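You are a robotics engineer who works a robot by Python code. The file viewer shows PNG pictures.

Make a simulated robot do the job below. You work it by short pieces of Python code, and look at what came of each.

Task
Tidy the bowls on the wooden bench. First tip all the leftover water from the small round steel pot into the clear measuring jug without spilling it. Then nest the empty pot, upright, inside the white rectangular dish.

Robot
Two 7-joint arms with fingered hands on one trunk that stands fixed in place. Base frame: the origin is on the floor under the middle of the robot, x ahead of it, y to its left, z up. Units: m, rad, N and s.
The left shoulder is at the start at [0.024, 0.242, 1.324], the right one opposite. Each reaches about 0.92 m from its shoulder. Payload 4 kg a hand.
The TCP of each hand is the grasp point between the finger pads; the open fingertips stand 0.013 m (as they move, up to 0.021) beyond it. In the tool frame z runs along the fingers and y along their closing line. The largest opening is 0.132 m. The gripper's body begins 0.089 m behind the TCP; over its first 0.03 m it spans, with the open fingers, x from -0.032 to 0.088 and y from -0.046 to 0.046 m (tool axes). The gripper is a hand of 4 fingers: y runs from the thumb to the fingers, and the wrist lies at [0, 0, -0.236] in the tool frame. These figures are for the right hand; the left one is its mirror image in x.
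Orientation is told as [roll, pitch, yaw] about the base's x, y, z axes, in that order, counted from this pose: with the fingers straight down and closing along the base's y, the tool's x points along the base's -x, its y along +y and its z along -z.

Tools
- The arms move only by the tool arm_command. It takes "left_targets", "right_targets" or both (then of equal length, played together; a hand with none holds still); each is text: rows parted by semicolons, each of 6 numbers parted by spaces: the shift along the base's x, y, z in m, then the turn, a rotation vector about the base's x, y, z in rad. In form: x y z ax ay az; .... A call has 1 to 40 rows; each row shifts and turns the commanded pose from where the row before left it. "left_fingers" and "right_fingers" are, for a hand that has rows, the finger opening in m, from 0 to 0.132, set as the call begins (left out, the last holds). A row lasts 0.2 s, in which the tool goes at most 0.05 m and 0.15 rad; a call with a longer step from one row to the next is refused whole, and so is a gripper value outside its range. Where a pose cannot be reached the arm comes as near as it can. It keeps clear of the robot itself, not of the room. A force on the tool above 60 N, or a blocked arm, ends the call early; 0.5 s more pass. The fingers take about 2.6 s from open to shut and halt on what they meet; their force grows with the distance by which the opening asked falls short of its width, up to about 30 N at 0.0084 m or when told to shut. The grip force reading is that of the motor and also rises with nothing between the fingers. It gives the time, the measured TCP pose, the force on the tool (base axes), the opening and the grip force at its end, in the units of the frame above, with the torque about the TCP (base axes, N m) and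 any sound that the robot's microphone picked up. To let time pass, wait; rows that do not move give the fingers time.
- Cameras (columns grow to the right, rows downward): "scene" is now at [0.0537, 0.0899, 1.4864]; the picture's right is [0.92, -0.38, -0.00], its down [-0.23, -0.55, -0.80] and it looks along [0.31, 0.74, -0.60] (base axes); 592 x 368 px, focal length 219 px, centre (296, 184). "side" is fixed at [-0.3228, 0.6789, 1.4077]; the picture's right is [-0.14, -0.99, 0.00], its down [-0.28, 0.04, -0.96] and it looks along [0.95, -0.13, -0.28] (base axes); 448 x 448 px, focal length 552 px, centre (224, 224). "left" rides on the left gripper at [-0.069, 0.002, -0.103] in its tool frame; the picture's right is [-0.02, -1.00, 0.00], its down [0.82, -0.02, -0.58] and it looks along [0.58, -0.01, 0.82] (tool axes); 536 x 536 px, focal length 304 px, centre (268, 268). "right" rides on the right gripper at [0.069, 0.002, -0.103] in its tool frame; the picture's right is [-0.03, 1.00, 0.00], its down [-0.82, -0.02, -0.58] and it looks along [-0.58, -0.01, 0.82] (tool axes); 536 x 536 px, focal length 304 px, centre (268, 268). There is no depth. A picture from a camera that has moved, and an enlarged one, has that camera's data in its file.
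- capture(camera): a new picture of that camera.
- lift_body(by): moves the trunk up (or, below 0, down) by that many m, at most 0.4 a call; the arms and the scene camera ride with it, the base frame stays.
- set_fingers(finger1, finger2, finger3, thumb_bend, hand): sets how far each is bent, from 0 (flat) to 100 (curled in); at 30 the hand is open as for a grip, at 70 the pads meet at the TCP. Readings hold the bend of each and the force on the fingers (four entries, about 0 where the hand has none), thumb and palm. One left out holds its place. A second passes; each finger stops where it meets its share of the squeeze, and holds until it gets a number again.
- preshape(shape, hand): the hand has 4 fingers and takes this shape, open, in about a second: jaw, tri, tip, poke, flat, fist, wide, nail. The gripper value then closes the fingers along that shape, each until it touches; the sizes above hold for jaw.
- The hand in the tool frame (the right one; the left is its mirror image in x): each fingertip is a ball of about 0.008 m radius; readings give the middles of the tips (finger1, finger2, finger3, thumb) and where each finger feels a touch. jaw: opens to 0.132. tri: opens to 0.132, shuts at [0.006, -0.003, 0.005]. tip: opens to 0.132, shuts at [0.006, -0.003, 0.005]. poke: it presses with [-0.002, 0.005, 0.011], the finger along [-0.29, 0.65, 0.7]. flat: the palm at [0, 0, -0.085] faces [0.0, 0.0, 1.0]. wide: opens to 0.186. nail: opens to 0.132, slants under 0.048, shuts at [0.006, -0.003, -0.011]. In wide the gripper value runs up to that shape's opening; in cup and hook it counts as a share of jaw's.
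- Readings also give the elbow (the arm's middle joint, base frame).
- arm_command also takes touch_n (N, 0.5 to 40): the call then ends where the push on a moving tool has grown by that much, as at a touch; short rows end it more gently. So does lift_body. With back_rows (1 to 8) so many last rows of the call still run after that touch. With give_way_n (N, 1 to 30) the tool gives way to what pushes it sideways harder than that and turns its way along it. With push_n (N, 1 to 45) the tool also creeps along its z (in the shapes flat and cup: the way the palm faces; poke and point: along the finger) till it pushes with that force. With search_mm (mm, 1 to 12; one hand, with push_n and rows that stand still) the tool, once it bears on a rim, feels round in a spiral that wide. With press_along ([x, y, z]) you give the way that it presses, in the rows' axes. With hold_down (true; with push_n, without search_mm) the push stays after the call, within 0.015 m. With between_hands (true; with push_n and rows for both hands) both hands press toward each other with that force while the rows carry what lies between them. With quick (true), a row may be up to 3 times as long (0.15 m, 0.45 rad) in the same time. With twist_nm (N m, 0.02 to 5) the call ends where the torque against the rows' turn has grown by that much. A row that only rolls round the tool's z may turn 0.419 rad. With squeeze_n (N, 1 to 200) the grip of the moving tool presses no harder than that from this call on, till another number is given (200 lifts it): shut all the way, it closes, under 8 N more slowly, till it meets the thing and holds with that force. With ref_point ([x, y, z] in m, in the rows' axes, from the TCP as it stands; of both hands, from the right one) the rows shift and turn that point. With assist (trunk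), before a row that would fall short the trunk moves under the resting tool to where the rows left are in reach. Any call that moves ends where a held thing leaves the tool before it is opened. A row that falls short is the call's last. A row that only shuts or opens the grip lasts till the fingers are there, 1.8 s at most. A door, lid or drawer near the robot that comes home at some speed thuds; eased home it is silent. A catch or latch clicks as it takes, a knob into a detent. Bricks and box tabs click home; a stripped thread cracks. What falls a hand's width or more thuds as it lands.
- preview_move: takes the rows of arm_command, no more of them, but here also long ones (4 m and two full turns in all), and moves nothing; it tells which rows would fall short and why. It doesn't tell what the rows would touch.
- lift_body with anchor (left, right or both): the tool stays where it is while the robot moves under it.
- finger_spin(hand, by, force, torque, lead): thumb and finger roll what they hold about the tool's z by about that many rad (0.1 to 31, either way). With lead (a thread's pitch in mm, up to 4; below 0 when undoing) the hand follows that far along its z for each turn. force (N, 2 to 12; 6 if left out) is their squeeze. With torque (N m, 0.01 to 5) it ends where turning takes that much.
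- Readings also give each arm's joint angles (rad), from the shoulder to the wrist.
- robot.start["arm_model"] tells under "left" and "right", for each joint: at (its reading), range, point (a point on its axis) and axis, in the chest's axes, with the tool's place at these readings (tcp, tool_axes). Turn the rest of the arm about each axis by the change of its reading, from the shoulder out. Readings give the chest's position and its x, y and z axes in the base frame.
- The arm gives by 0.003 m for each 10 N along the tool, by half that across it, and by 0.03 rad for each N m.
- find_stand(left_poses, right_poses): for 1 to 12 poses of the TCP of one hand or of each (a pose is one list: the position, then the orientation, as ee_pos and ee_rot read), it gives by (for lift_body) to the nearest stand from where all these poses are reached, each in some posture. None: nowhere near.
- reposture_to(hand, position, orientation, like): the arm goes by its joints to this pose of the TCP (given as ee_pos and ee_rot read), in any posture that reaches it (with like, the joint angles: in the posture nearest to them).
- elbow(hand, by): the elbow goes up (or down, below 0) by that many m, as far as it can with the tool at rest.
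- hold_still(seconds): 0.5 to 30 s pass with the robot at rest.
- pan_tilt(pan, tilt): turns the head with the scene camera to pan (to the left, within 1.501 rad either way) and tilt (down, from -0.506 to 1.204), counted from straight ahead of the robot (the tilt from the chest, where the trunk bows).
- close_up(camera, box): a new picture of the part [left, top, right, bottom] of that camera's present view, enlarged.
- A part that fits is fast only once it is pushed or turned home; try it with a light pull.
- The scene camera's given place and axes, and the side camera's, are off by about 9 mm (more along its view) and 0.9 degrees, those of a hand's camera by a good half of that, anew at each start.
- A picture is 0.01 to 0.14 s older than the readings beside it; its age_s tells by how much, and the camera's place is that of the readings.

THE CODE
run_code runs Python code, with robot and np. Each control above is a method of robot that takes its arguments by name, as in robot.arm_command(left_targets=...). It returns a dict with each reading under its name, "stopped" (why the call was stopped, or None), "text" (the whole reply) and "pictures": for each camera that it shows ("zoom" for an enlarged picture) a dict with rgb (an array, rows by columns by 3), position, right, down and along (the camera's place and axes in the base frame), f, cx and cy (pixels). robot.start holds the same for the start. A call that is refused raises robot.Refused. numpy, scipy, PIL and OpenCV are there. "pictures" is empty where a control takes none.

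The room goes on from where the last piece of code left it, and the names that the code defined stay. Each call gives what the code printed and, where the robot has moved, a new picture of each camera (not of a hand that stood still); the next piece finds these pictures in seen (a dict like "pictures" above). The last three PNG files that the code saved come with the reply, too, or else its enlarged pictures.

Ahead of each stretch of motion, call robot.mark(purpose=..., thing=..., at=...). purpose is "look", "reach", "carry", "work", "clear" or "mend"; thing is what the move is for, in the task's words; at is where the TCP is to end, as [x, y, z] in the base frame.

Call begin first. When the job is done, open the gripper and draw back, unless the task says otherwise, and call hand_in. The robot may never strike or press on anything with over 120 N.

Request:
begin()

```text
The code runs in /workdir/runs/start0.
time: 0.0
left_ee_pos: [0.366, 0.4021, 1.3608]
left_ee_rot: [0.0, 0.0, 0.003]
left_ft_force: [0.4, -0.1, -1.2]
left_moment: [0.04, 0.02, -0.02]
left_finger_gap: 0.1319
left_finger_force: 0.1
left_shape: jaw
left_bend: [30.0, 30.0, 30.0, 30.0]
left_finger forces: [0.0, 0.1, 0.1, 0.0, 0.0, 0.1]
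left_fingertips: [[-0.0179, 0.0743, 0.0054], [0.0181, 0.0744, 0.0055], [0.0184, -0.0737, 0.0053], [-0.0176, -0.0739, 0.0044]]
left_joint angles: [-0.061, 2.18, 0.45, 1.82, -0.89, 1.71, -1.105]
left_elbow: [0.0676, 0.5245, 1.5333]
right_ee_pos: [0.4694, 0.0477, 1.412]
right_ee_rot: [0.0, 0.001, 0.0]
right_ft_force: [-0.1, 0.1, 0.4]
right_moment: [-0.03, -0.01, 0.01]
right_finger_gap: 0.1318
right_finger_force: 0.0
right_shape: jaw
right_bend: [30.0, 30.0, 30.0, 30.0]
right_finger forces: [0.1, 0.0, 0.0, 0.1, 0.0, 0.0]
right_fingertips: [[0.0183, 0.0742, 0.0058], [-0.0177, 0.074, 0.0045], [-0.0174, -0.0743, 0.0052], [0.0176, -0.0742, 0.005]]
right_joint angles: [2.089, -0.01, -1.328, 1.026, 1.916, -2.011, -0.394]
right_elbow: [0.3297, -0.2092, 1.5012]
trunk travel left (down, up): [-0.55, 0.205]
chest position: [0.0047, -0.0005, 1.3235]
chest axes: [[0.9999, 0.0, -0.0153], [0.0, 1.0, -0.0001], [0.0153, 0.0001, 0.9999]]
head pan, tilt: [1.176, 0.641]
at 0 s; pictures: scene, right, left, side
```

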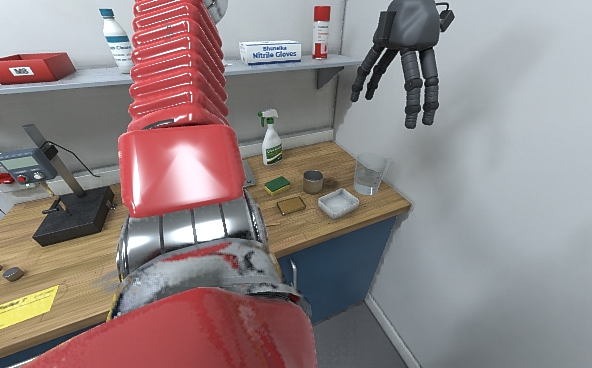

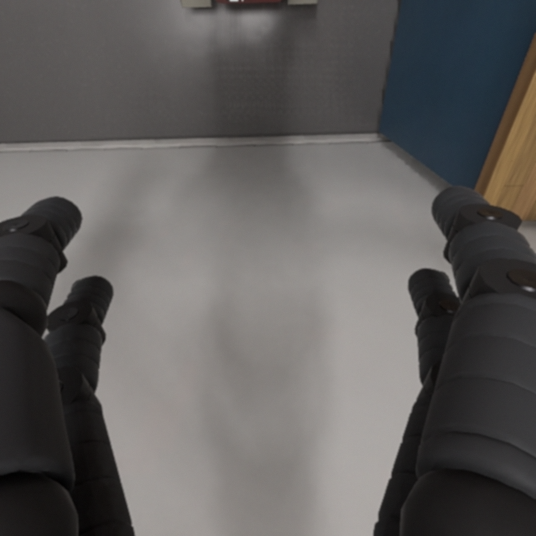

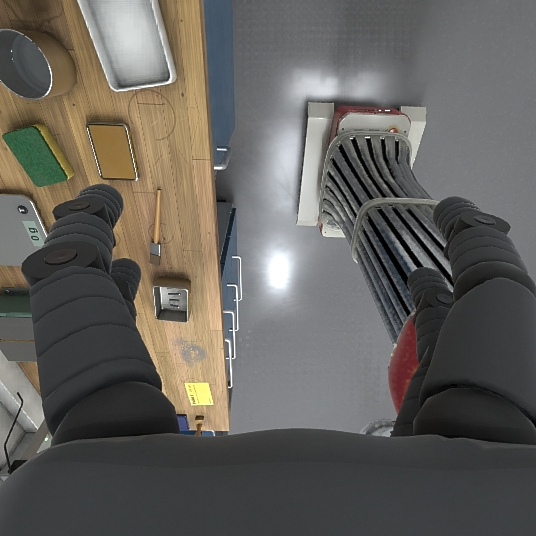

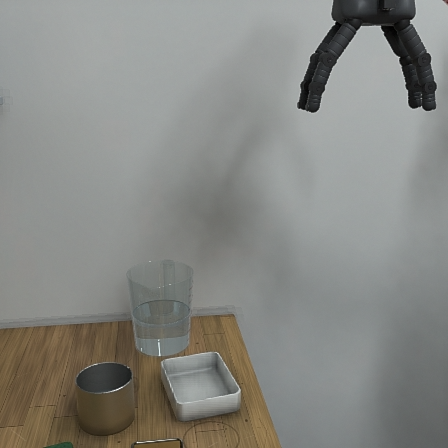

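```python
from PIL import Image
import json
for k,v in robot.start.items():
    if k not in('pictures','text'): print(k, v)
for k,p in robot.start['pictures'].items():
    print(k,{a:b for a,b in p.items() if a!='rgb'})
z1=robot.close_up(camera='side',box=[60,240,268,448])
z2=robot.close_up(camera='scene',box=[280,130,420,240])
z3=robot.close_up(camera='left',box=[0,0,220,220])
for z in(z1,z2,z3):
    print(z['text']); p=z['pictures']['zoom']; print(p['rgb'].shape,{a:b for a,b in p.items() if a!='rgb'})
```

```text
stopped None
time 0.0
left_ee_pos [0.366, 0.4021, 1.3608]
left_ee_rot [0.0, 0.0, 0.003]
left_ft_force [0.4, -0.1, -1.2]
left_moment [0.04, 0.02, -0.02]
left_finger_gap 0.1319
left_finger_force 0.1
left_shape jaw
left_bend [30.0, 30.0, 30.0, 30.0]
left_finger forces [0.0, 0.1, 0.1, 0.0, 0.0, 0.1]
left_fingertips [[-0.0179, 0.0743, 0.0054], [0.0181, 0.0744, 0.0055], [0.0184, -0.0737, 0.0053], [-0.0176, -0.0739, 0.0044]]
left_joint angles [-0.061, 2.18, 0.45, 1.82, -0.89, 1.71, -1.105]
left_elbow [0.0676, 0.5245, 1.5333]
right_ee_pos [0.4694, 0.0477, 1.412]
right_ee_rot [0.0, 0.001, 0.0]
right_ft_force [-0.1, 0.1, 0.4]
right_moment [-0.03, -0.01, 0.01]
right_finger_gap 0.1318
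right_finger_force 0.0
right_shape jaw
right_bend [30.0, 30.0, 30.0, 30.0]
right_finger forces [0.1, 0.0, 0.0, 0.1, 0.0, 0.0]
right_fingertips [[0.0183, 0.0742, 0.0058], [-0.0177, 0.074, 0.0045], [-0.0174, -0.0743, 0.0052], [0.0176, -0.0742, 0.005]]
right_joint angles [2.089, -0.01, -1.328, 1.026, 1.916, -2.011, -0.394]
right_elbow [0.3297, -0.2092, 1.5012]
trunk travel left (down, up) [-0.55, 0.205]
chest position [0.0047, -0.0005, 1.3235]
chest axes [[0.9999, 0.0, -0.0153], [0.0, 1.0, -0.0001], [0.0153, 0.0001, 0.9999]]
head pan, tilt [1.176, 0.641]
arm_model {'left': {'at': [-0.06056, 2.17974, 0.45047, 1.82055, -0.88942, 1.70955, -1.10462], 'range': [[-1.15192, 2.96706], [-0.40143, 2.56563], [-2.56563, 2.56563], [0.03491, 2.51327], [-2.86234, 2.86234], [-2.00713, 2.00713], [-3.00197, 3.00197]], 'point': [[0.0191, 0.1703, 0.0015], [0.0191, 0.2423, 0.0015], [0.0227, 0.3293, 0.0621], [0.0596, 0.5247, 0.2128], [0.1598, 0.5009, 0.248], [0.3558, 0.4023, 0.2818], [0.3567, 0.4023, 0.2268]], 'axis': [[0.0, -1.0, -0.0001], [0.9982, 0.0, -0.0599], [-0.0343, -0.8202, -0.571], [0.3904, 0.515, -0.7631], [-0.883, 0.444, -0.152], [0.4483, 0.8939, 0.0071], [-0.0156, -0.0001, 0.9999]], 'slides': [False, False, False, False, False, False, False], 'tcp': [0.3595, 0.4024, 0.0454], 'tool_axes': [[-0.9999, -0.0013, -0.0156], [-0.0013, 1.0, 0.0001], [0.0156, 0.0001, -0.9999]]}, 'right': {'at': [2.08933, -0.01012, -1.32854, 1.02573, 1.91637, -2.01079, -0.39427], 'range': [[-1.15192, 2.96706], [-0.40143, 2.56563], [-2.56563, 2.56563], [0.03491, 2.51327], [-2.86234, 2.86234], [-2.00713, 2.00713], [-3.00197, 3.00197]], 'point': [[0.0191, -0.1705, 0.0015], [0.0191, -0.2425, 0.0015], [0.1112, -0.2414, 0.0541], [0.3221, -0.2089, 0.1832], [0.3826, -0.1369, 0.2381], [0.4583, 0.0485, 0.3338], [0.4592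, 0.0485, 0.2788]], 'axis': [[0.0, -1.0, -0.0001], [0.4963, 0.0001, -0.8682], [0.8681, 0.0102, 0.4962], [-0.4796, -0.24, 0.844], [0.3409, 0.8353, 0.4312], [0.9232, -0.3841, 0.0141], [0.0153, 0.0, -0.9999]], 'slides': [False, False, False, False, False, False, False], 'tcp': [0.4619, 0.0485, 0.0975], 'tool_axes': [[-0.9999, 0.0, -0.0153], [0.0, 1.0, 0.0], [0.0153, 0.0, -0.9999]]}}
scene {'position': array([0.0537, 0.0899, 1.4864]), 'right': array([ 9.234e-01, -3.837e-01, -6.000e-04]), 'down': array([-0.23  , -0.5522, -0.8013]), 'along': array([ 0.3072,  0.7401, -0.5982]), 'f': 219.4, 'cx': 296.0, 'cy': 184.0, 'age_s': 0.062}
right {'position': array([0.3992, 0.0495, 1.5154]), 'right': array([2.370e-02, 9.997e-01, 2.000e-04]), 'down': array([ 0.8163, -0.0195,  0.5772]), 'along': array([ 0.5771, -0.0135, -0.8166]), 'f': 304.2, 'cx': 268.0, 'cy': 268.0, 'age_s': 0.077}
left {'position': array([0.4367, 0.4045, 1.4651]), 'right': array([ 2.650e-02, -9.996e-01, -6.000e-04]), 'down': array([-0.816 , -0.0221,  0.5776]), 'along': array([-0.5774, -0.0149, -0.8163]), 'f': 304.2, 'cx': 268.0, 'cy': 268.0, 'age_s': 0.092}
side {'position': array([-0.3228,  0.6789,  1.4077]), 'right': array([-0.1369, -0.9906,  0.    ]), 'down': array([-0.2815,  0.0389, -0.9588]), 'along': array([ 0.9497, -0.1313, -0.2842]), 'f': 551.5, 'cx': 224.0, 'cy': 224.0, 'age_s': 0.088}
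2.15 times; it has an f, cx and cy of its own
(448, 448, 3) {'position': array([-0.3228,  0.6789,  1.4077]), 'right': array([-0.1369, -0.9906,  0.    ]), 'down': array([-0.2815,  0.0389, -0.9588]), 'along': array([ 0.9497, -0.1313, -0.2842]), 'f': 1187.8, 'cx': 353.2, 'cy': -34.5, 'age_s': 0.088}
3.35 times; it has an f, cx and cy of its own
(368, 592, 3) {'position': array([0.0537, 0.0899, 1.4864]), 'right': array([ 9.234e-01, -3.837e-01, -6.000e-04]), 'down': array([-0.23  , -0.5522, -0.8013]), 'along': array([ 0.3072,  0.7401, -0.5982]), 'f': 734.0, 'cx': 115.3, 'cy': 180.7, 'age_s': 0.062}
2.44 times; it has an f, cx and cy of its own
(536, 536, 3) {'position': array([0.4367, 0.4045, 1.4651]), 'right': array([ 2.650e-02, -9.996e-01, -6.000e-04]), 'down': array([-0.816 , -0.0221,  0.5776]), 'along': array([-0.5774, -0.0149, -0.8163]), 'f': 741.1, 'cx': 652.9, 'cy': 652.9, 'age_s': 0.092}
at 0 s; pictures: 002_zoom.png, 003_zoom.png, 004_zoom.png
```

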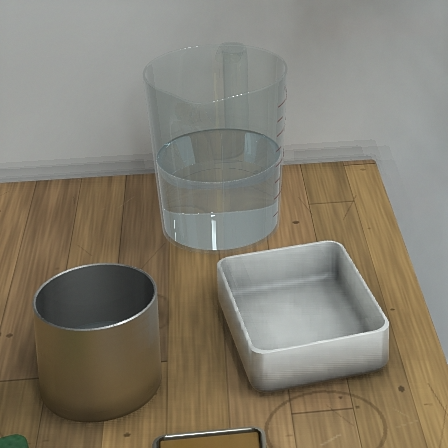

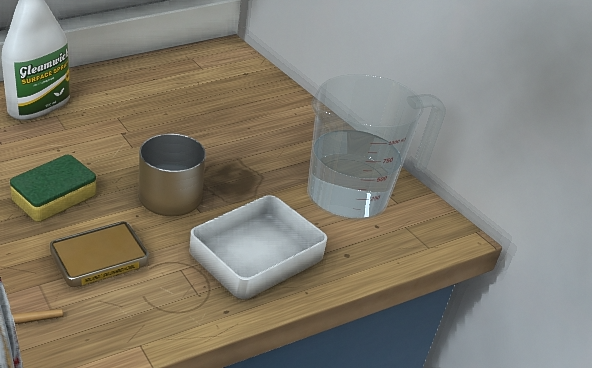

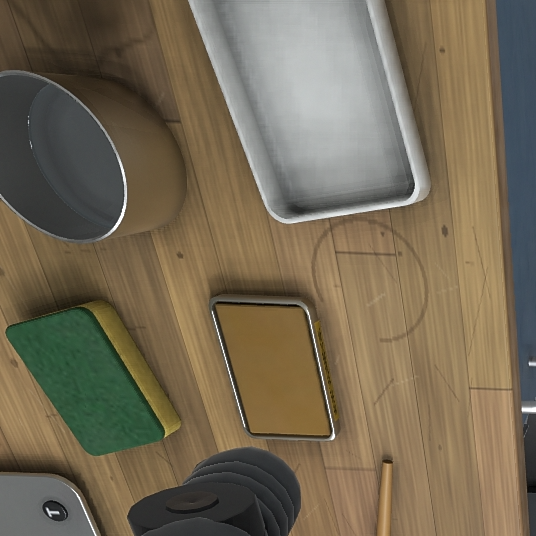

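```python
import os
print(os.getcwd(), os.listdir('.'))
P0=robot.start['pictures']
def ray(p,u,v):
    d=np.array(p['along'])+np.array(p['right'])*(u-p['cx'])/p['f']+np.array(p['down'])*(v-p['cy'])/p['f']
    return np.array(p['position']),d/np.linalg.norm(d)
def proj(p,X):
    X=np.asarray(X,float)-np.array(p['position'])
    z=X@np.array(p['along'])
    return np.stack([p['cx']+p['f']*(X@np.array(p['right']))/z,p['cy']+p['f']*(X@np.array(p['down']))/z],-1)
def tri(obs):
    A=np.zeros((3,3));b=np.zeros(3)
    for p,u,v in obs:
        o,d=ray(p,u,v);M=np.eye(3)-np.outer(d,d);A+=M;b+=M@o
    X=np.linalg.solve(A,b)
    return X,[np.round(proj(p,X)-[u,v],1) for p,u,v in obs]
def onz(p,u,v,z):
    o,d=ray(p,u,v);return o+d*(z-o[2])/d[2]
S1=z1['pictures']['zoom'];C1=z2['pictures']['zoom'];L1=z3['pictures']['zoom']
# dish rim corners
print(tri([(S1,256,351),(C1,192,230),(L1,275,219)]))
print(tri([(S1,387,324),(C1,243,281),(L1,421,199)]))
print(tri([(S1,337,242),(C1,326,237)]))
print(tri([(S1,220,262),(C1,269,196)]))
print('pot',tri([(S1,95,296),(C1,172,153),(L1,48,156)]))
print('jug',tri([(S1,215,73),(C1,368,100)]))
print('jugbase',tri([(S1,220,226),(C1,348,195)]))
print('bench corner',tri([(S1,376,162),(C1,501,248)]))
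za=robot.close_up(camera='side',box=[70,350,160,440])
zb=robot.close_up(camera='side',box=[105,250,215,360])
zc=robot.close_up(camera='scene',box=[296,145,400,225])
```

```text
/workdir/runs/start0 ['now.json', '.link', '.new', '.mark', '.shown', 'printed.txt', 'pics']
(array([0.38260541, 0.64749898, 0.92824107]), [array([ 1.2, -4.5]), array([1.3, 5.9]), array([-10.3,   2.3])])
(array([0.39597173, 0.55348839, 0.93007179]), [array([ 3. , -1.7]), array([2.5, 4.1]), array([-10.3,   2.3])])
(array([0.51409132, 0.57816241, 0.93292096]), [array([-2.4, -4.8]), array([-1.1,  3.5])])
(array([0.49726315, 0.67062333, 0.93148837]), [array([-1.9, -3.9]), array([-0.8,  2.6])])
pot (array([0.41152406, 0.75558138, 0.9601171 ]), [array([ 0.8, -1.8]), array([3.6, 5.2]), array([-12.7,   6.6])])
jug (array([0.61550932, 0.66765284, 1.04126788]), [array([-1.6, -4.1]), array([-0.8,  3.1])])
jugbase (array([0.62027647, 0.66847721, 0.8963219 ]), [array([-2.2, -4.8]), array([-1. ,  3.4])])
bench corner (array([0.72418376, 0.51355159, 0.89719874]), [array([-1.9, -3.9]), array([-1.1,  3.4])])
at 0 s; pictures: 005_zoom.png, 006_zoom.png, 007_zoom.png
```

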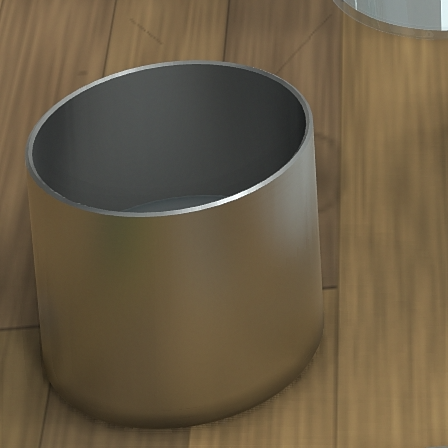

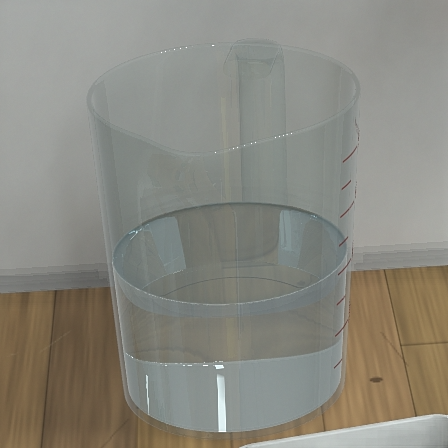

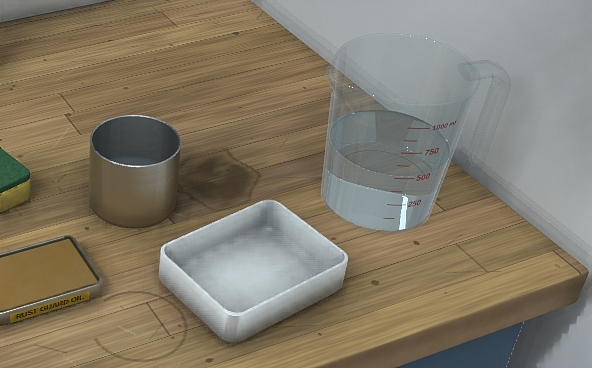

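```python
from scipy.spatial.transform import Rotation as Rot
R0=np.diag([-1.,1,-1])
def Rtool(rpy): return Rot.from_euler('xyz',rpy).as_matrix()@R0
tips=np.array(robot.start['left_fingertips'])@Rtool(robot.start['left_ee_rot']).T+np.array(robot.start['left_ee_pos'])
print(tips)
from PIL import ImageDraw
def show(p,pts,name,scale=1,lines=()):
    im=Image.fromarray(np.asarray(p['rgb']).astype(np.uint8)); 
    if scale!=1: im=im.resize((int(im.width*scale),int(im.height*scale)),Image.LANCZOS)
    d=ImageDraw.Draw(im)
    if len(pts):
        for u,v in proj(p,pts)*scale:
            d.ellipse([u-1.5,v-1.5,u+1.5,v+1.5],fill='red')
    for L in lines:
        q=proj(p,L)*scale; d.line([tuple(a) for a in q],fill='lime',width=1)
    im.save(name)
ts=robot.close_up(camera='side',box=[288,20,448,180])['pictures']['zoom']
tc=robot.close_up(camera='scene',box=[335,70,455,145])['pictures']['zoom']
print(proj(ts,tips),proj(tc,tips))
show(ts,tips,'a.png',2);show(tc,tips,'b.png',2)
print(proj(P0['left'],tips))
show(P0['left'],tips,'c.png',2)
```

```text
[[0.38367702 0.47645337 1.3554    ]
 [0.34767688 0.47644537 1.3553    ]
 [0.34782118 0.32834513 1.3555    ]
 [0.38382162 0.32825313 1.3564    ]]
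[[ 45.8598966  231.73987429]
 [ 68.43454136 237.93345559]
 [386.14178703 233.9953118 ]
 [349.7048356  226.42328187]] [[171.80563468 133.26526924]
 [101.87417803 142.75382676]
 [372.24734428 264.84509588]
 [456.47941631 246.40466481]]
[[ 80.85922873 212.60625237]
 [106.70623638 284.58887216]
 [426.26239275 291.37056748]
 [457.19116636 222.64457156]]
at 0 s; pictures: a.png, b.png, c.png
```

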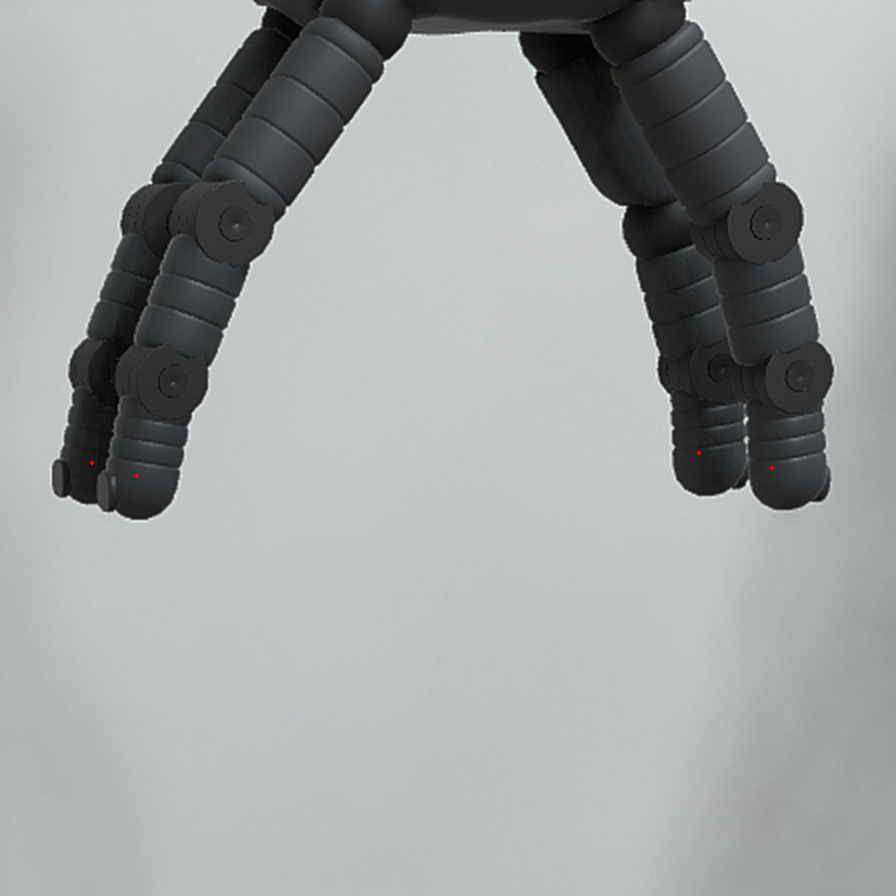

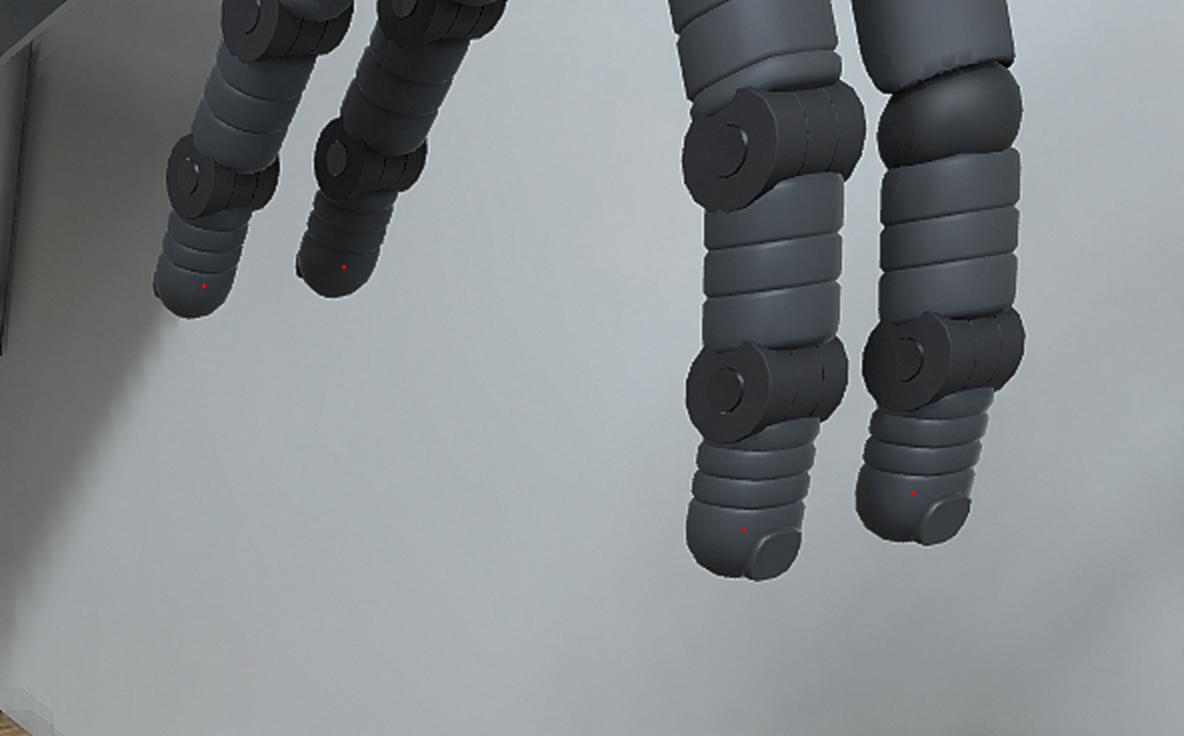

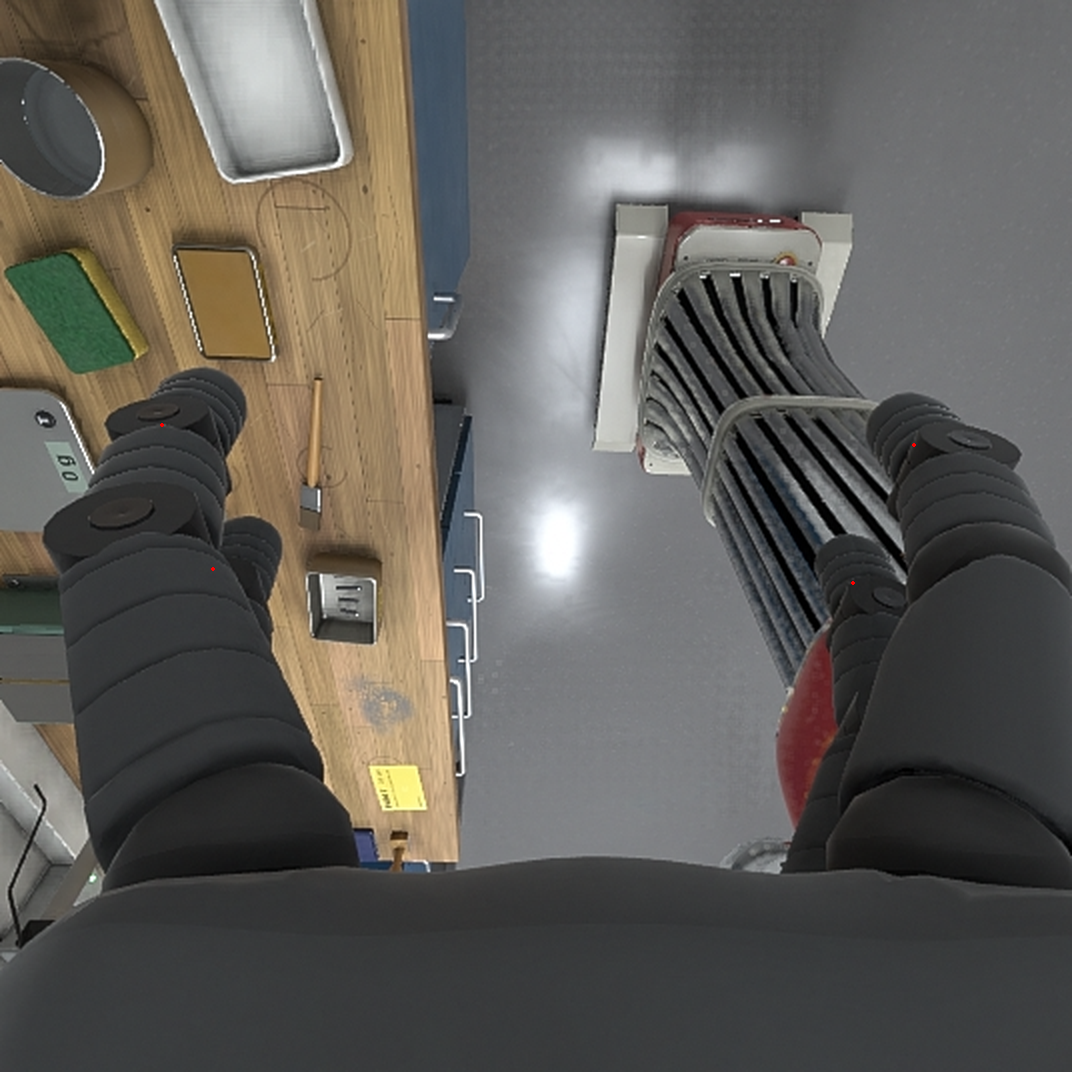

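```python
from scipy.optimize import least_squares
ZA=za['pictures']['zoom'];ZB=zb['pictures']['zoom'];ZC=zc['pictures']['zoom']
def corr(p,c,hand=False):
    B=np.stack([p['right'],p['down'],p['along']],1).astype(float)
    U,_,Vt=np.linalg.svd(B);B=U@Vt
    q=dict(p);q['position']=np.array(p['position'])+B@c[:3]
    B2=B@Rot.from_rotvec(c[3:6]).as_matrix()
    q['right'],q['down'],q['along']=B2.T
    return q
def circ(c,r,n=240):
    a=np.linspace(0,2*np.pi,n);return np.stack([c[0]+r*np.cos(a),c[1]+r*np.sin(a),c[2]+0*a],1)
def rrect(c,L,W,yaw,rc,n=16):
    pts=[]
    for k,(sx,sy) in enumerate([(1,1),(-1,1),(-1,-1),(1,-1)]):
        a=np.linspace(0,np.pi/2,n)+k*np.pi/2
        pts+= list(np.stack([sx*(L/2-rc)+rc*np.cos(a),sy*(W/2-rc)+rc*np.sin(a)],1))
    pts.append(pts[0]);pts=np.array(pts)
    Rm=np.array([[np.cos(yaw),-np.sin(yaw)],[np.sin(yaw),np.cos(yaw)]])
    return np.c_[pts@Rm.T+c[:2],np.full(len(pts),c[2])]
def dcurve(p,L,pts):
    q=proj(p,L);a=q[:-1];b=q[1:];out=[]
    for x in np.array(pts,float):
        d=b-a;t=np.clip(((x-a)*d).sum(1)/((d*d).sum(1)+1e-12),0,1);e=x-(a+t[:,None]*d);n=np.linalg.norm(e,axis=1);i=n.argmin()
        out.append(n[i]*np.sign(d[i,0]*e[i,1]-d[i,1]*e[i,0]))
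    return np.array(out)
tipobs=[('side',ts,[(1,141,481),(2,786,473),(3,708,460)],2.0),('scene',tc,[(1,192,281),(0,335,261),(2,740,525),(3,911,490)],2.5),('left',P0['left'],[(0,203,410),(3,910,435),(1,248,550),(2,850,570)],2.5)]
potrim=[('side',ZA,[(27,150),(313,122),(187,61),(150,216),(80,84),(260,193),(270,76),(60,197)]),('scene',ZC,[(90,139),(182,139),(136,115),(135,165)]),('left',L1,[(127,193),(8,70),(85,242),(95,118),(30,223)])]
potbase=[('side',ZA,[(170,428),(250,411),(90,417)]),('scene',ZC,[(135,226),(110,221),(160,221)]),('left',L1,[(187,180),(165,223),(170,125)])]
jugrim=[('side',ZB,[(87,100),(361,88),(215,42),(130,59),(320,55),(310,130)]),('scene',ZC,[(385,33),(340,50),(470,72),(440,43),(430,110),(460,100)])]
jugbase=[('side',ZB,[(220,437),(160,427),(300,418)]),('scene',ZC,[(385,231),(345,222),(420,223)])]
dishrim=[('side',S1,[(217,265),(233,309),(250,350),(262,353),(320,342),(380,331),(389,322),(365,283),(341,244),(330,240),(280,248),(228,256)]),
 ('scene',ZC,[(159,250),(165,243),(215,221),(265,200),(275,201),(310,226),(347,253),(345,261),(290,288),(238,314),(226,313),(190,282)]),
 ('left',L1,[(189,0),(228,105),(268,210),(285,223),(350,213),(412,203)])]
feats=[[('side',S1,376,162),('scene',C1,501,248)],[('side',S1,355,204),('scene',ZC,400,254)]]
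cams=['side','scene','left']
def unpack(x):
    return {k:x[6*i:6*i+6] for i,k in enumerate(cams)},x[18:]
def res(x,verbose=False):
    C,g=unpack(x);r=[]
    for k in cams:
        s=0.55 if k=='left' else 1
        r+=list(C[k]/(np.array([.005,.005,.008,.009,.009,.009])*s))
    def add(n,v):
        r.extend(v)
        if verbose: print(n,np.round(v,1))
    for k,p,o,sg in tipobs:
        q=corr(p,C[k]); add('tip'+k,np.concatenate([(proj(q,tips[i])-np.array([u,v])/2)/sg for i,u,v in o]))
    zb_,px,py,pz,pr,jx,jy,jz,jr,jrb,dx,dy,dz,dL,dW,dyaw,drc=g
    for k,p,o in potrim: add('potrim'+k,dcurve(corr(p,C[k]),circ([px,py,pz],pr),o)/1.2)
    for k,p,o in potbase: add('potbase'+k,dcurve(corr(p,C[k]),circ([px,py,zb_+0.003],pr-0.001),o)/4)
    for k,p,o in jugrim: add('jugrim'+k,dcurve(corr(p,C[k]),circ([jx,jy,jz],jr),o)/2.5)
    for k,p,o in jugbase: add('jugbase'+k,dcurve(corr(p,C[k]),circ([jx,jy,zb_],jrb),o)/3)
    for k,p,o in dishrim: add('dish'+k,dcurve(corr(p,C[k]),rrect(np.array([dx,dy,dz]),dL,dW,dyaw,drc),o)/1.5)
    return np.array(r)
x0=np.r_[np.zeros(18),0.893,0.41,0.755,0.96,0.036,0.617,0.668,1.04,0.058,0.048,0.447,0.612,0.93,0.127,0.103,0.2,0.012]
sol=least_squares(res,x0,x_scale=0.01,loss='soft_l1');res(sol.x,True)
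C,g=unpack(sol.x);print(C)
sd=np.sqrt(np.diag(np.linalg.inv(sol.jac.T@sol.jac)))[18:]
for n,a,b in zip('zb px py pz pr jx jy jz jr jrb dx dy dz dL dW dyaw drc'.split(),g,sd): print(n,round(a,4),round(b,4))
zb_,px,py,pz,pr,jx,jy,jz,jr,jrb,dx,dy,dz,dL,dW,dyaw,drc=g
LINES=[circ([px,py,pz],pr),circ([px,py,zb_],pr),circ([jx,jy,jz],jr),circ([jx,jy,zb_],jrb),rrect(np.array([dx,dy,dz]),dL,dW,dyaw,drc)]
show(corr(S1,C['side']),[],'a.png',2,LINES);show(corr(ZC,C['scene']),[],'b.png',2,LINES);show(corr(L1,C['left']),[],'c.png',1.5,LINES)
cs=corr(C1,C['scene'])
print('back corner',onz(cs,238,36,zb_),'front corner',onz(cs,501,248,zb_), 'edge',onz(cs,150,365,zb_))
ss=corr(S1,C['side']);print(onz(ss,376,162,zb_),onz(ss,0,182,zb_))
o,d=ray(corr(P0['scene'],C['scene']),365,62)
for xx in(0.6,0.65,0.7,0.73):print(o+d*(xx-o[0])/d[0])
```

```text
tipside [ 0.1  0.5 -0.2  0.2  0.5 -0.5]
tipscene [ 1.  -0.4  0.3 -0.1 -0.2  0.2 -0.9 -0.2]
tipleft [-0.2  0.4  0.1  0.1 -0.7  0.1  0.3 -0.6]
potrimside [-0.1  0.2  0.2  0.4  3.9  4.4 -2.2 -1.5]
potrimscene [ 0.2  1.1 -0.3 -0.9]
potrimleft [-0.1  0.1 -0.1 -1.3 -0.4]
potbaseside [-0.   0.5  0.4]
potbasescene [-0.4 -0.5 -0.3]
potbaseleft [-0.1  0.   0.4]
jugrimside [-0.5  0.3  0.7  0.6 -0.3  0.5]
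jugrimscene [ 0.5 -0.  -3.4  0.   1.4 -0.8]
jugbaseside [-0.5  0.8 -1. ]
jugbasescene [-0.6  0.3  0.8]
dishside [ 0.1  1.   0.9 -0.1 -0.6 -0.4  0.5  0.3  0.1  0.1 -0.2  0.1]
dishscene [-0.1 -0.3 -0.2 -0.5 -0.7 -0.1  0.9 -0.5 -0.7 -0.3  0.   0.7]
dishleft [-0.3 -0.  -0.2 -0.1 -0.   0.3]
{'side': array([-0.00327801, -0.0053596 ,  0.01158558, -0.0017452 ,  0.00558251,
        0.00237098]), 'scene': array([-0.00131166, -0.00121049,  0.00062027, -0.00471003,  0.00609051,
        0.00096585]), 'left': array([-0.00386754,  0.00296963, -0.00745337, -0.00522869,  0.00118422,
       -0.00597434])}
zb 0.8958 0.0044
px 0.4098 0.0028
py 0.7519 0.0031
pz 0.969 0.0037
pr 0.0407 0.0004
jx 0.6211 0.0048
jy 0.6625 0.0031
jz 1.0436 0.0035
jr 0.06 0.0009
jrb 0.0425 0.0025
dx 0.4501 0.0029
dy 0.611 0.0024
dz 0.9338 0.0037
dL 0.1303 0.0018
dW 0.0987 0.0012
dyaw 0.1656 0.0089
drc 0.0098 0.0028
back corner [0.73380803 1.12924811 0.89580262] front corner [0.73236104 0.51252866 0.89580262] edge [0.27173879 0.51692943 0.89580262]
[0.72935092 0.50831771 0.89580262] [0.73857197 0.86470961 0.89580262]
[0.6        0.78159533 1.36928138]
[0.65       0.84466764 1.35852185]
[0.7        0.90773995 1.34776232]
[0.73       0.94558334 1.3413066 ]
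at 0 s; pictures: a.png, b.png, c.png
```

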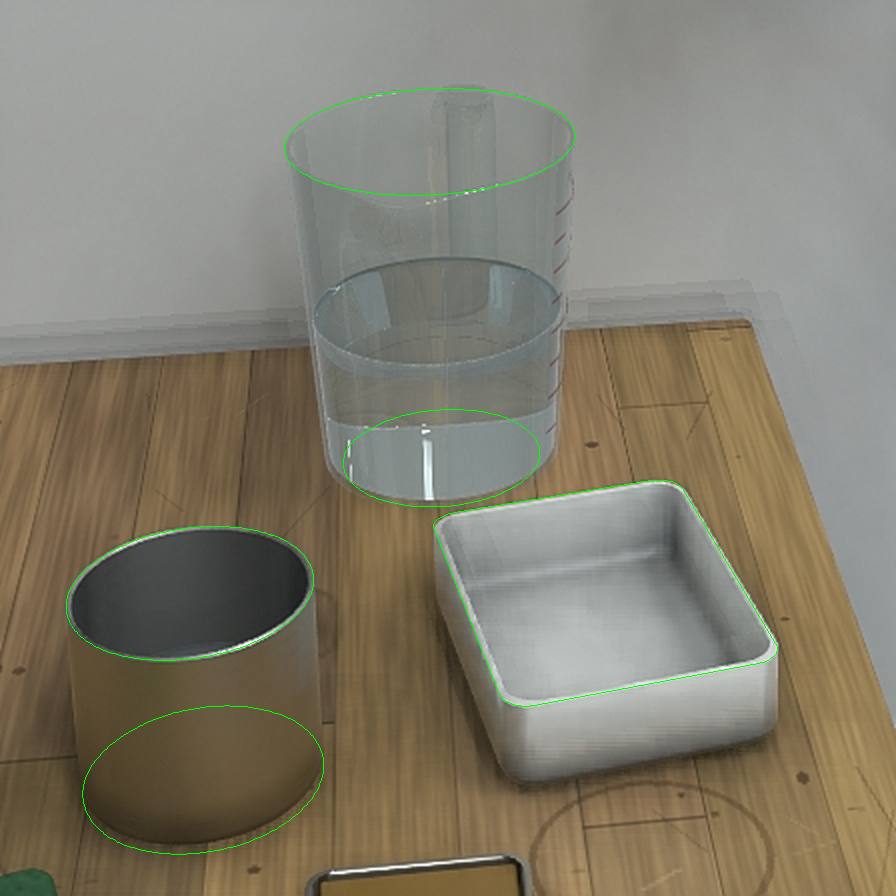

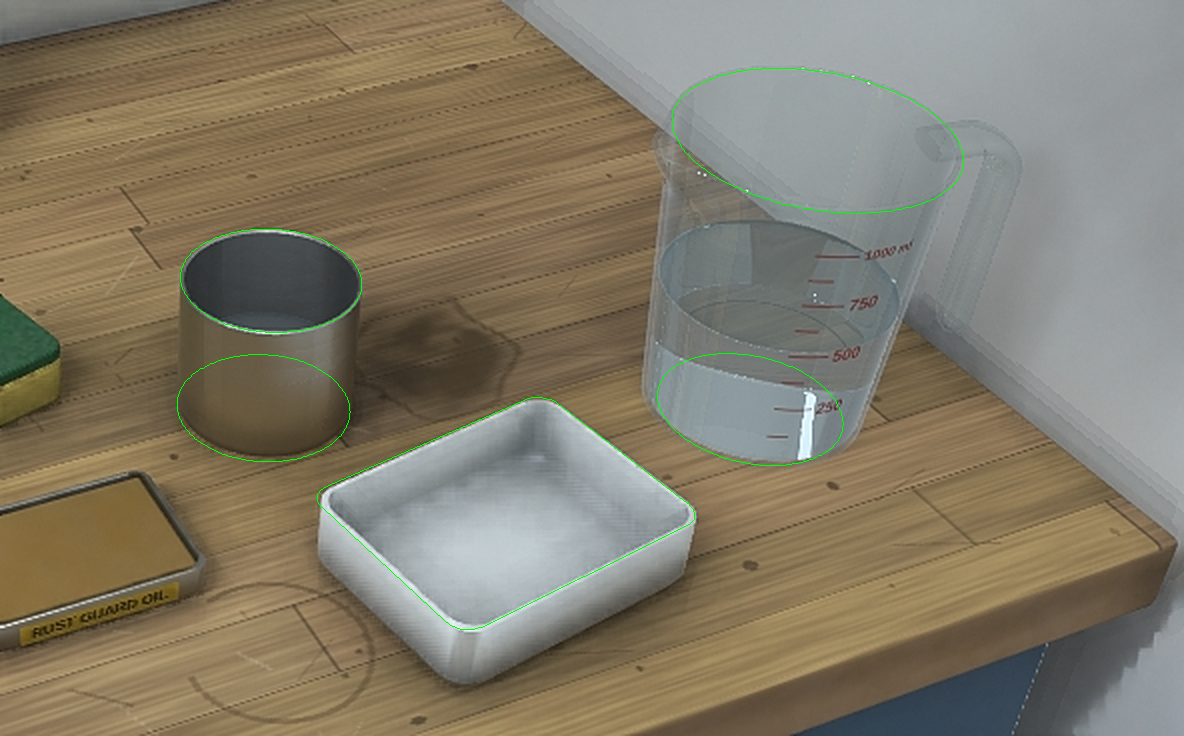

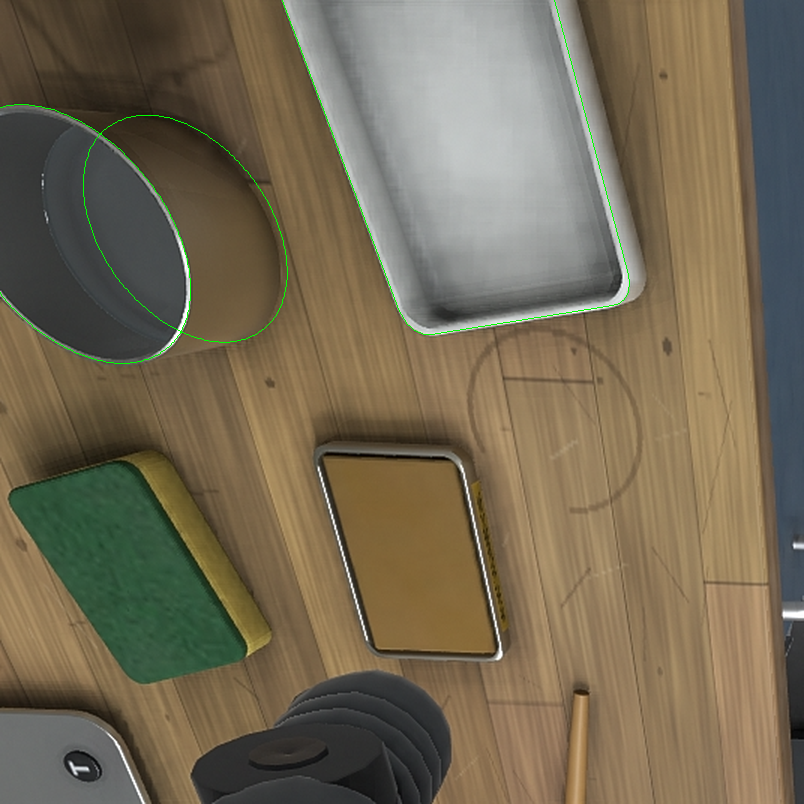

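```python
# water level from far edge of the surface
for p,k,uv in[(ZA,'side',(170,197)),(ZC,'scene',(135,156))]:
    o,d=ray(corr(p,C[k]),*uv)
    e=o[:2]-[px,py];a=d[:2]@d[:2];b=2*e@d[:2];c=e@e-(pr-0.002)**2
    t=(-b+np.sqrt(b*b-4*a*c))/(2*a);print('water z',(o+t*d)[2])
print('spray',onz(corr(P0['scene'],C['scene']),272,161,zb_))
def Rpose(al,ph):
    return Rot.from_euler('z',al).as_matrix()@Rot.from_euler('y',-ph).as_matrix()@R0
def rpy(R): return Rot.from_matrix(R@R0.T).as_euler('xyz')
def rows(poses,p0,Rr0):
    out=[];p,R=np.array(p0),Rr0
    for q,Q in poses:
        out.append(np.r_[q-p,Rot.from_matrix(Q@R.T).as_rotvec()]);p,R=q,Q
    return np.array(out)
def txt(r): return '; '.join(' '.join('%.5f'%v for v in a) for a in r)
AL=np.radians(55);D=0.012
def hvec(al): return np.array([np.cos(al),np.sin(al),0])
def pourpose(ph,s,hz,al=None):
    al=AL if al is None else al
    R=Rpose(al,np.radians(ph));lip=np.array([jx,jy,jz+hz])+s*hvec(al)
    return lip-pr*R[:,0]+D*R[:,2],R
G=np.array([px,py,pz-D])
key=[(G+[0,0,0.09],Rpose(AL,0)),(G,Rpose(AL,0)),(G+[0,0,0.1],Rpose(AL,0)),(np.array([0.48,0.70,1.135]),Rpose(AL,0.15))]
key+=[pourpose(*a) for a in[(28,-0.02,0.075),(38,0.005,0.07),(48,0.015,0.06),(60,0.015,0.048),(75,0.015,0.035),(90,0.012,0.03),(100,0.012,0.035),(110,0.012,0.042),(70,0,0.05),(45,-0.03,0.08)]]
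key+=[(np.array([0.48,0.61,1.1]),Rpose(AL,0.15)),(np.array([dx,dy,1.02]),Rpose(AL,0)),(np.array([dx,dy,0.96]),Rpose(AL,0))]
st=robot.start
r=rows(key,st['left_ee_pos'],Rtool(st['left_ee_rot']))
print(robot.preview_move(left_targets=txt(r))['text'])
print(robot.find_stand(left_poses=[[0.65,0.69,1.13,0,0,float(AL)]]))
# own kinematic model
am=st['arm_model']['left'];CP=np.array(st['chest position']);CA=np.array(st['chest axes']).T
def fk(q):
    Rr=np.eye(3);t=np.zeros(3);pts=[];axs=[]
    for i in range(7):
        a=np.array(am['axis'][i]);a/=np.linalg.norm(a);p=np.array(am['point'][i])
        pts.append(Rr@p+t);axs.append(Rr@a)
        Ri=Rot.from_rotvec(a*(q[i]-am['at'][i])).as_matrix()
        t=t+Rr@(p-Ri@p);Rr=Rr@Ri
    T=Rr@np.array(am['tcp'])+t;A=Rr@np.array(am['tool_axes']).T
    return CA@T+CP,CA@A,np.array(pts)@CA.T+CP,np.array(axs)@CA.T
def ik(q,p,R):
    for _ in range(60):
        T,A,pts,axs=fk(q);e=np.r_[p-T,Rot.from_matrix(R@A.T).as_rotvec()]
        J=np.r_[np.cross(axs,T-pts).T,axs.T]
        q=q+J.T@np.linalg.solve(J@J.T+1e-4*np.eye(6),e)*0.7
        q=np.clip(q,*np.array(am['range']).T)
        if np.abs(e).max()<2e-4:break
    return q,np.abs(e).max()
q=np.array(am['at']);pp,RR=np.array(st['left_ee_pos']),Rtool(st['left_ee_rot']);print(fk(q)[0])
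for p,R in key:
    rv=Rot.from_matrix(R@RR.T).as_rotvec()
    for s in np.linspace(0.1,1,10): q,e=ik(q,pp+s*(p-pp),Rot.from_rotvec(s*rv).as_matrix()@RR)
    pp,RR=p,R;T,A,pts,axs=fk(q)
    print(np.round(p,3),np.round(q,2),round(e,4),'elb',np.round(pts[3],2),'reach',round(np.linalg.norm(pts[5]-pts[1]),3))
```

```text
water z 0.923736926041999
water z 0.923020960727315
spray [0.32122286 1.04460787 0.89580262]
left hand would fall short: row 2, 10, 11, 12, 13 (row 2: joint 1 at its end (1 is at the shoulder); short by 0.018 m and 0.0 rad; another posture of the arm reaches the last pose; with assist the robot looks for a place from which the rows are in reach)
left fingertips at the last pose, as now bent (base frame): [[0.399, 0.669, 0.957], [0.378, 0.639, 0.957], [0.499, 0.554, 0.957], [0.52, 0.584, 0.957]]
{'stopped': None, 'text': 'by: None', 'by': None, 'pictures': {}}
[0.36485867 0.40190454 1.36335487]
[0.41  0.752 1.047] [-0.97  1.95  0.34  0.89 -0.95  1.22 -1.16] 0.0001 elb [0.16 0.57 1.38] reach 0.641
[0.41  0.752 0.957] [-1.15  2.13  0.03  0.79 -0.36  0.98 -1.39] 0.0939 elb [0.21 0.54 1.37] reach 0.652
[0.41  0.752 1.057] [-0.89  2.15 -0.16  0.89 -0.45  1.1  -1.34] 0.0001 elb [0.19 0.54 1.42] reach 0.64
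[0.48  0.7   1.135] [-0.71  2.35 -0.24  1.09 -0.49  0.98 -1.13] 0.0001 elb [0.21 0.5  1.49] reach 0.613
[0.633 0.68  1.127] [-1.06  2.57 -0.11  0.83 -0.49  0.74 -0.92] 0.0009 elb [0.3  0.44 1.44] reach 0.647
[0.647 0.699 1.129] [-1.05  2.57 -0.11  0.92 -0.77  0.56 -0.67] 0.0009 elb [0.3  0.44 1.44] reach 0.636
[0.65  0.704 1.126] [-1.03  2.57 -0.1   1.07 -1.36  0.43 -0.1 ] 0.0003 elb [0.29 0.44 1.45] reach 0.616
[0.647 0.7   1.121] [-1.03  2.56 -0.09  1.24 -2.13  0.54  0.65] 0.0001 elb [0.29 0.44 1.45] reach 0.59
[0.642 0.693 1.115] [-1.12  2.56 -0.04  1.33 -2.54  0.86  1.05] 0.0002 elb [0.3  0.44 1.42] reach 0.574
[0.635 0.682 1.114] [-1.15  2.57  0.01  1.33 -2.71  1.19  1.21] 0.1009 elb [0.31 0.43 1.41] reach 0.572
[0.631 0.676 1.121] [-1.15  2.57  0.03  1.31 -2.77  1.38  1.27] 0.1842 elb [0.31 0.43 1.41] reach 0.577
[0.626 0.67  1.128] [-1.15  2.57  0.04  1.27 -2.8   1.57  1.32] 0.2714 elb [0.31 0.43 1.41] reach 0.585
[0.636 0.683 1.128] [-1.02  2.52 -0.01  1.39 -2.47  0.82  0.91] 0.0001 elb [0.29 0.45 1.44] reach 0.561
[0.625 0.668 1.144] [-0.86  2.48  0.01  1.28 -1.57  0.58 -0.01] 0.0001 elb [0.26 0.46 1.48] reach 0.583
[0.48 0.61 1.1 ] [-0.61  2.15  0.1   1.44 -1.1   1.01 -0.61] 0.0001 elb [0.16 0.54 1.47] reach 0.552
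[0.45  0.611 1.02 ] [-0.81  2.07  0.17  1.36 -1.01  1.   -0.74] 0.0001 elb [0.17 0.55 1.42] reach 0.568
[0.45  0.611 0.96 ] [-1.02  2.09  0.24  1.3  -0.97  0.88 -0.76] 0.0002 elb [0.19 0.55 1.39] reach 0.578
at 0 s; pictures: scene, side
```

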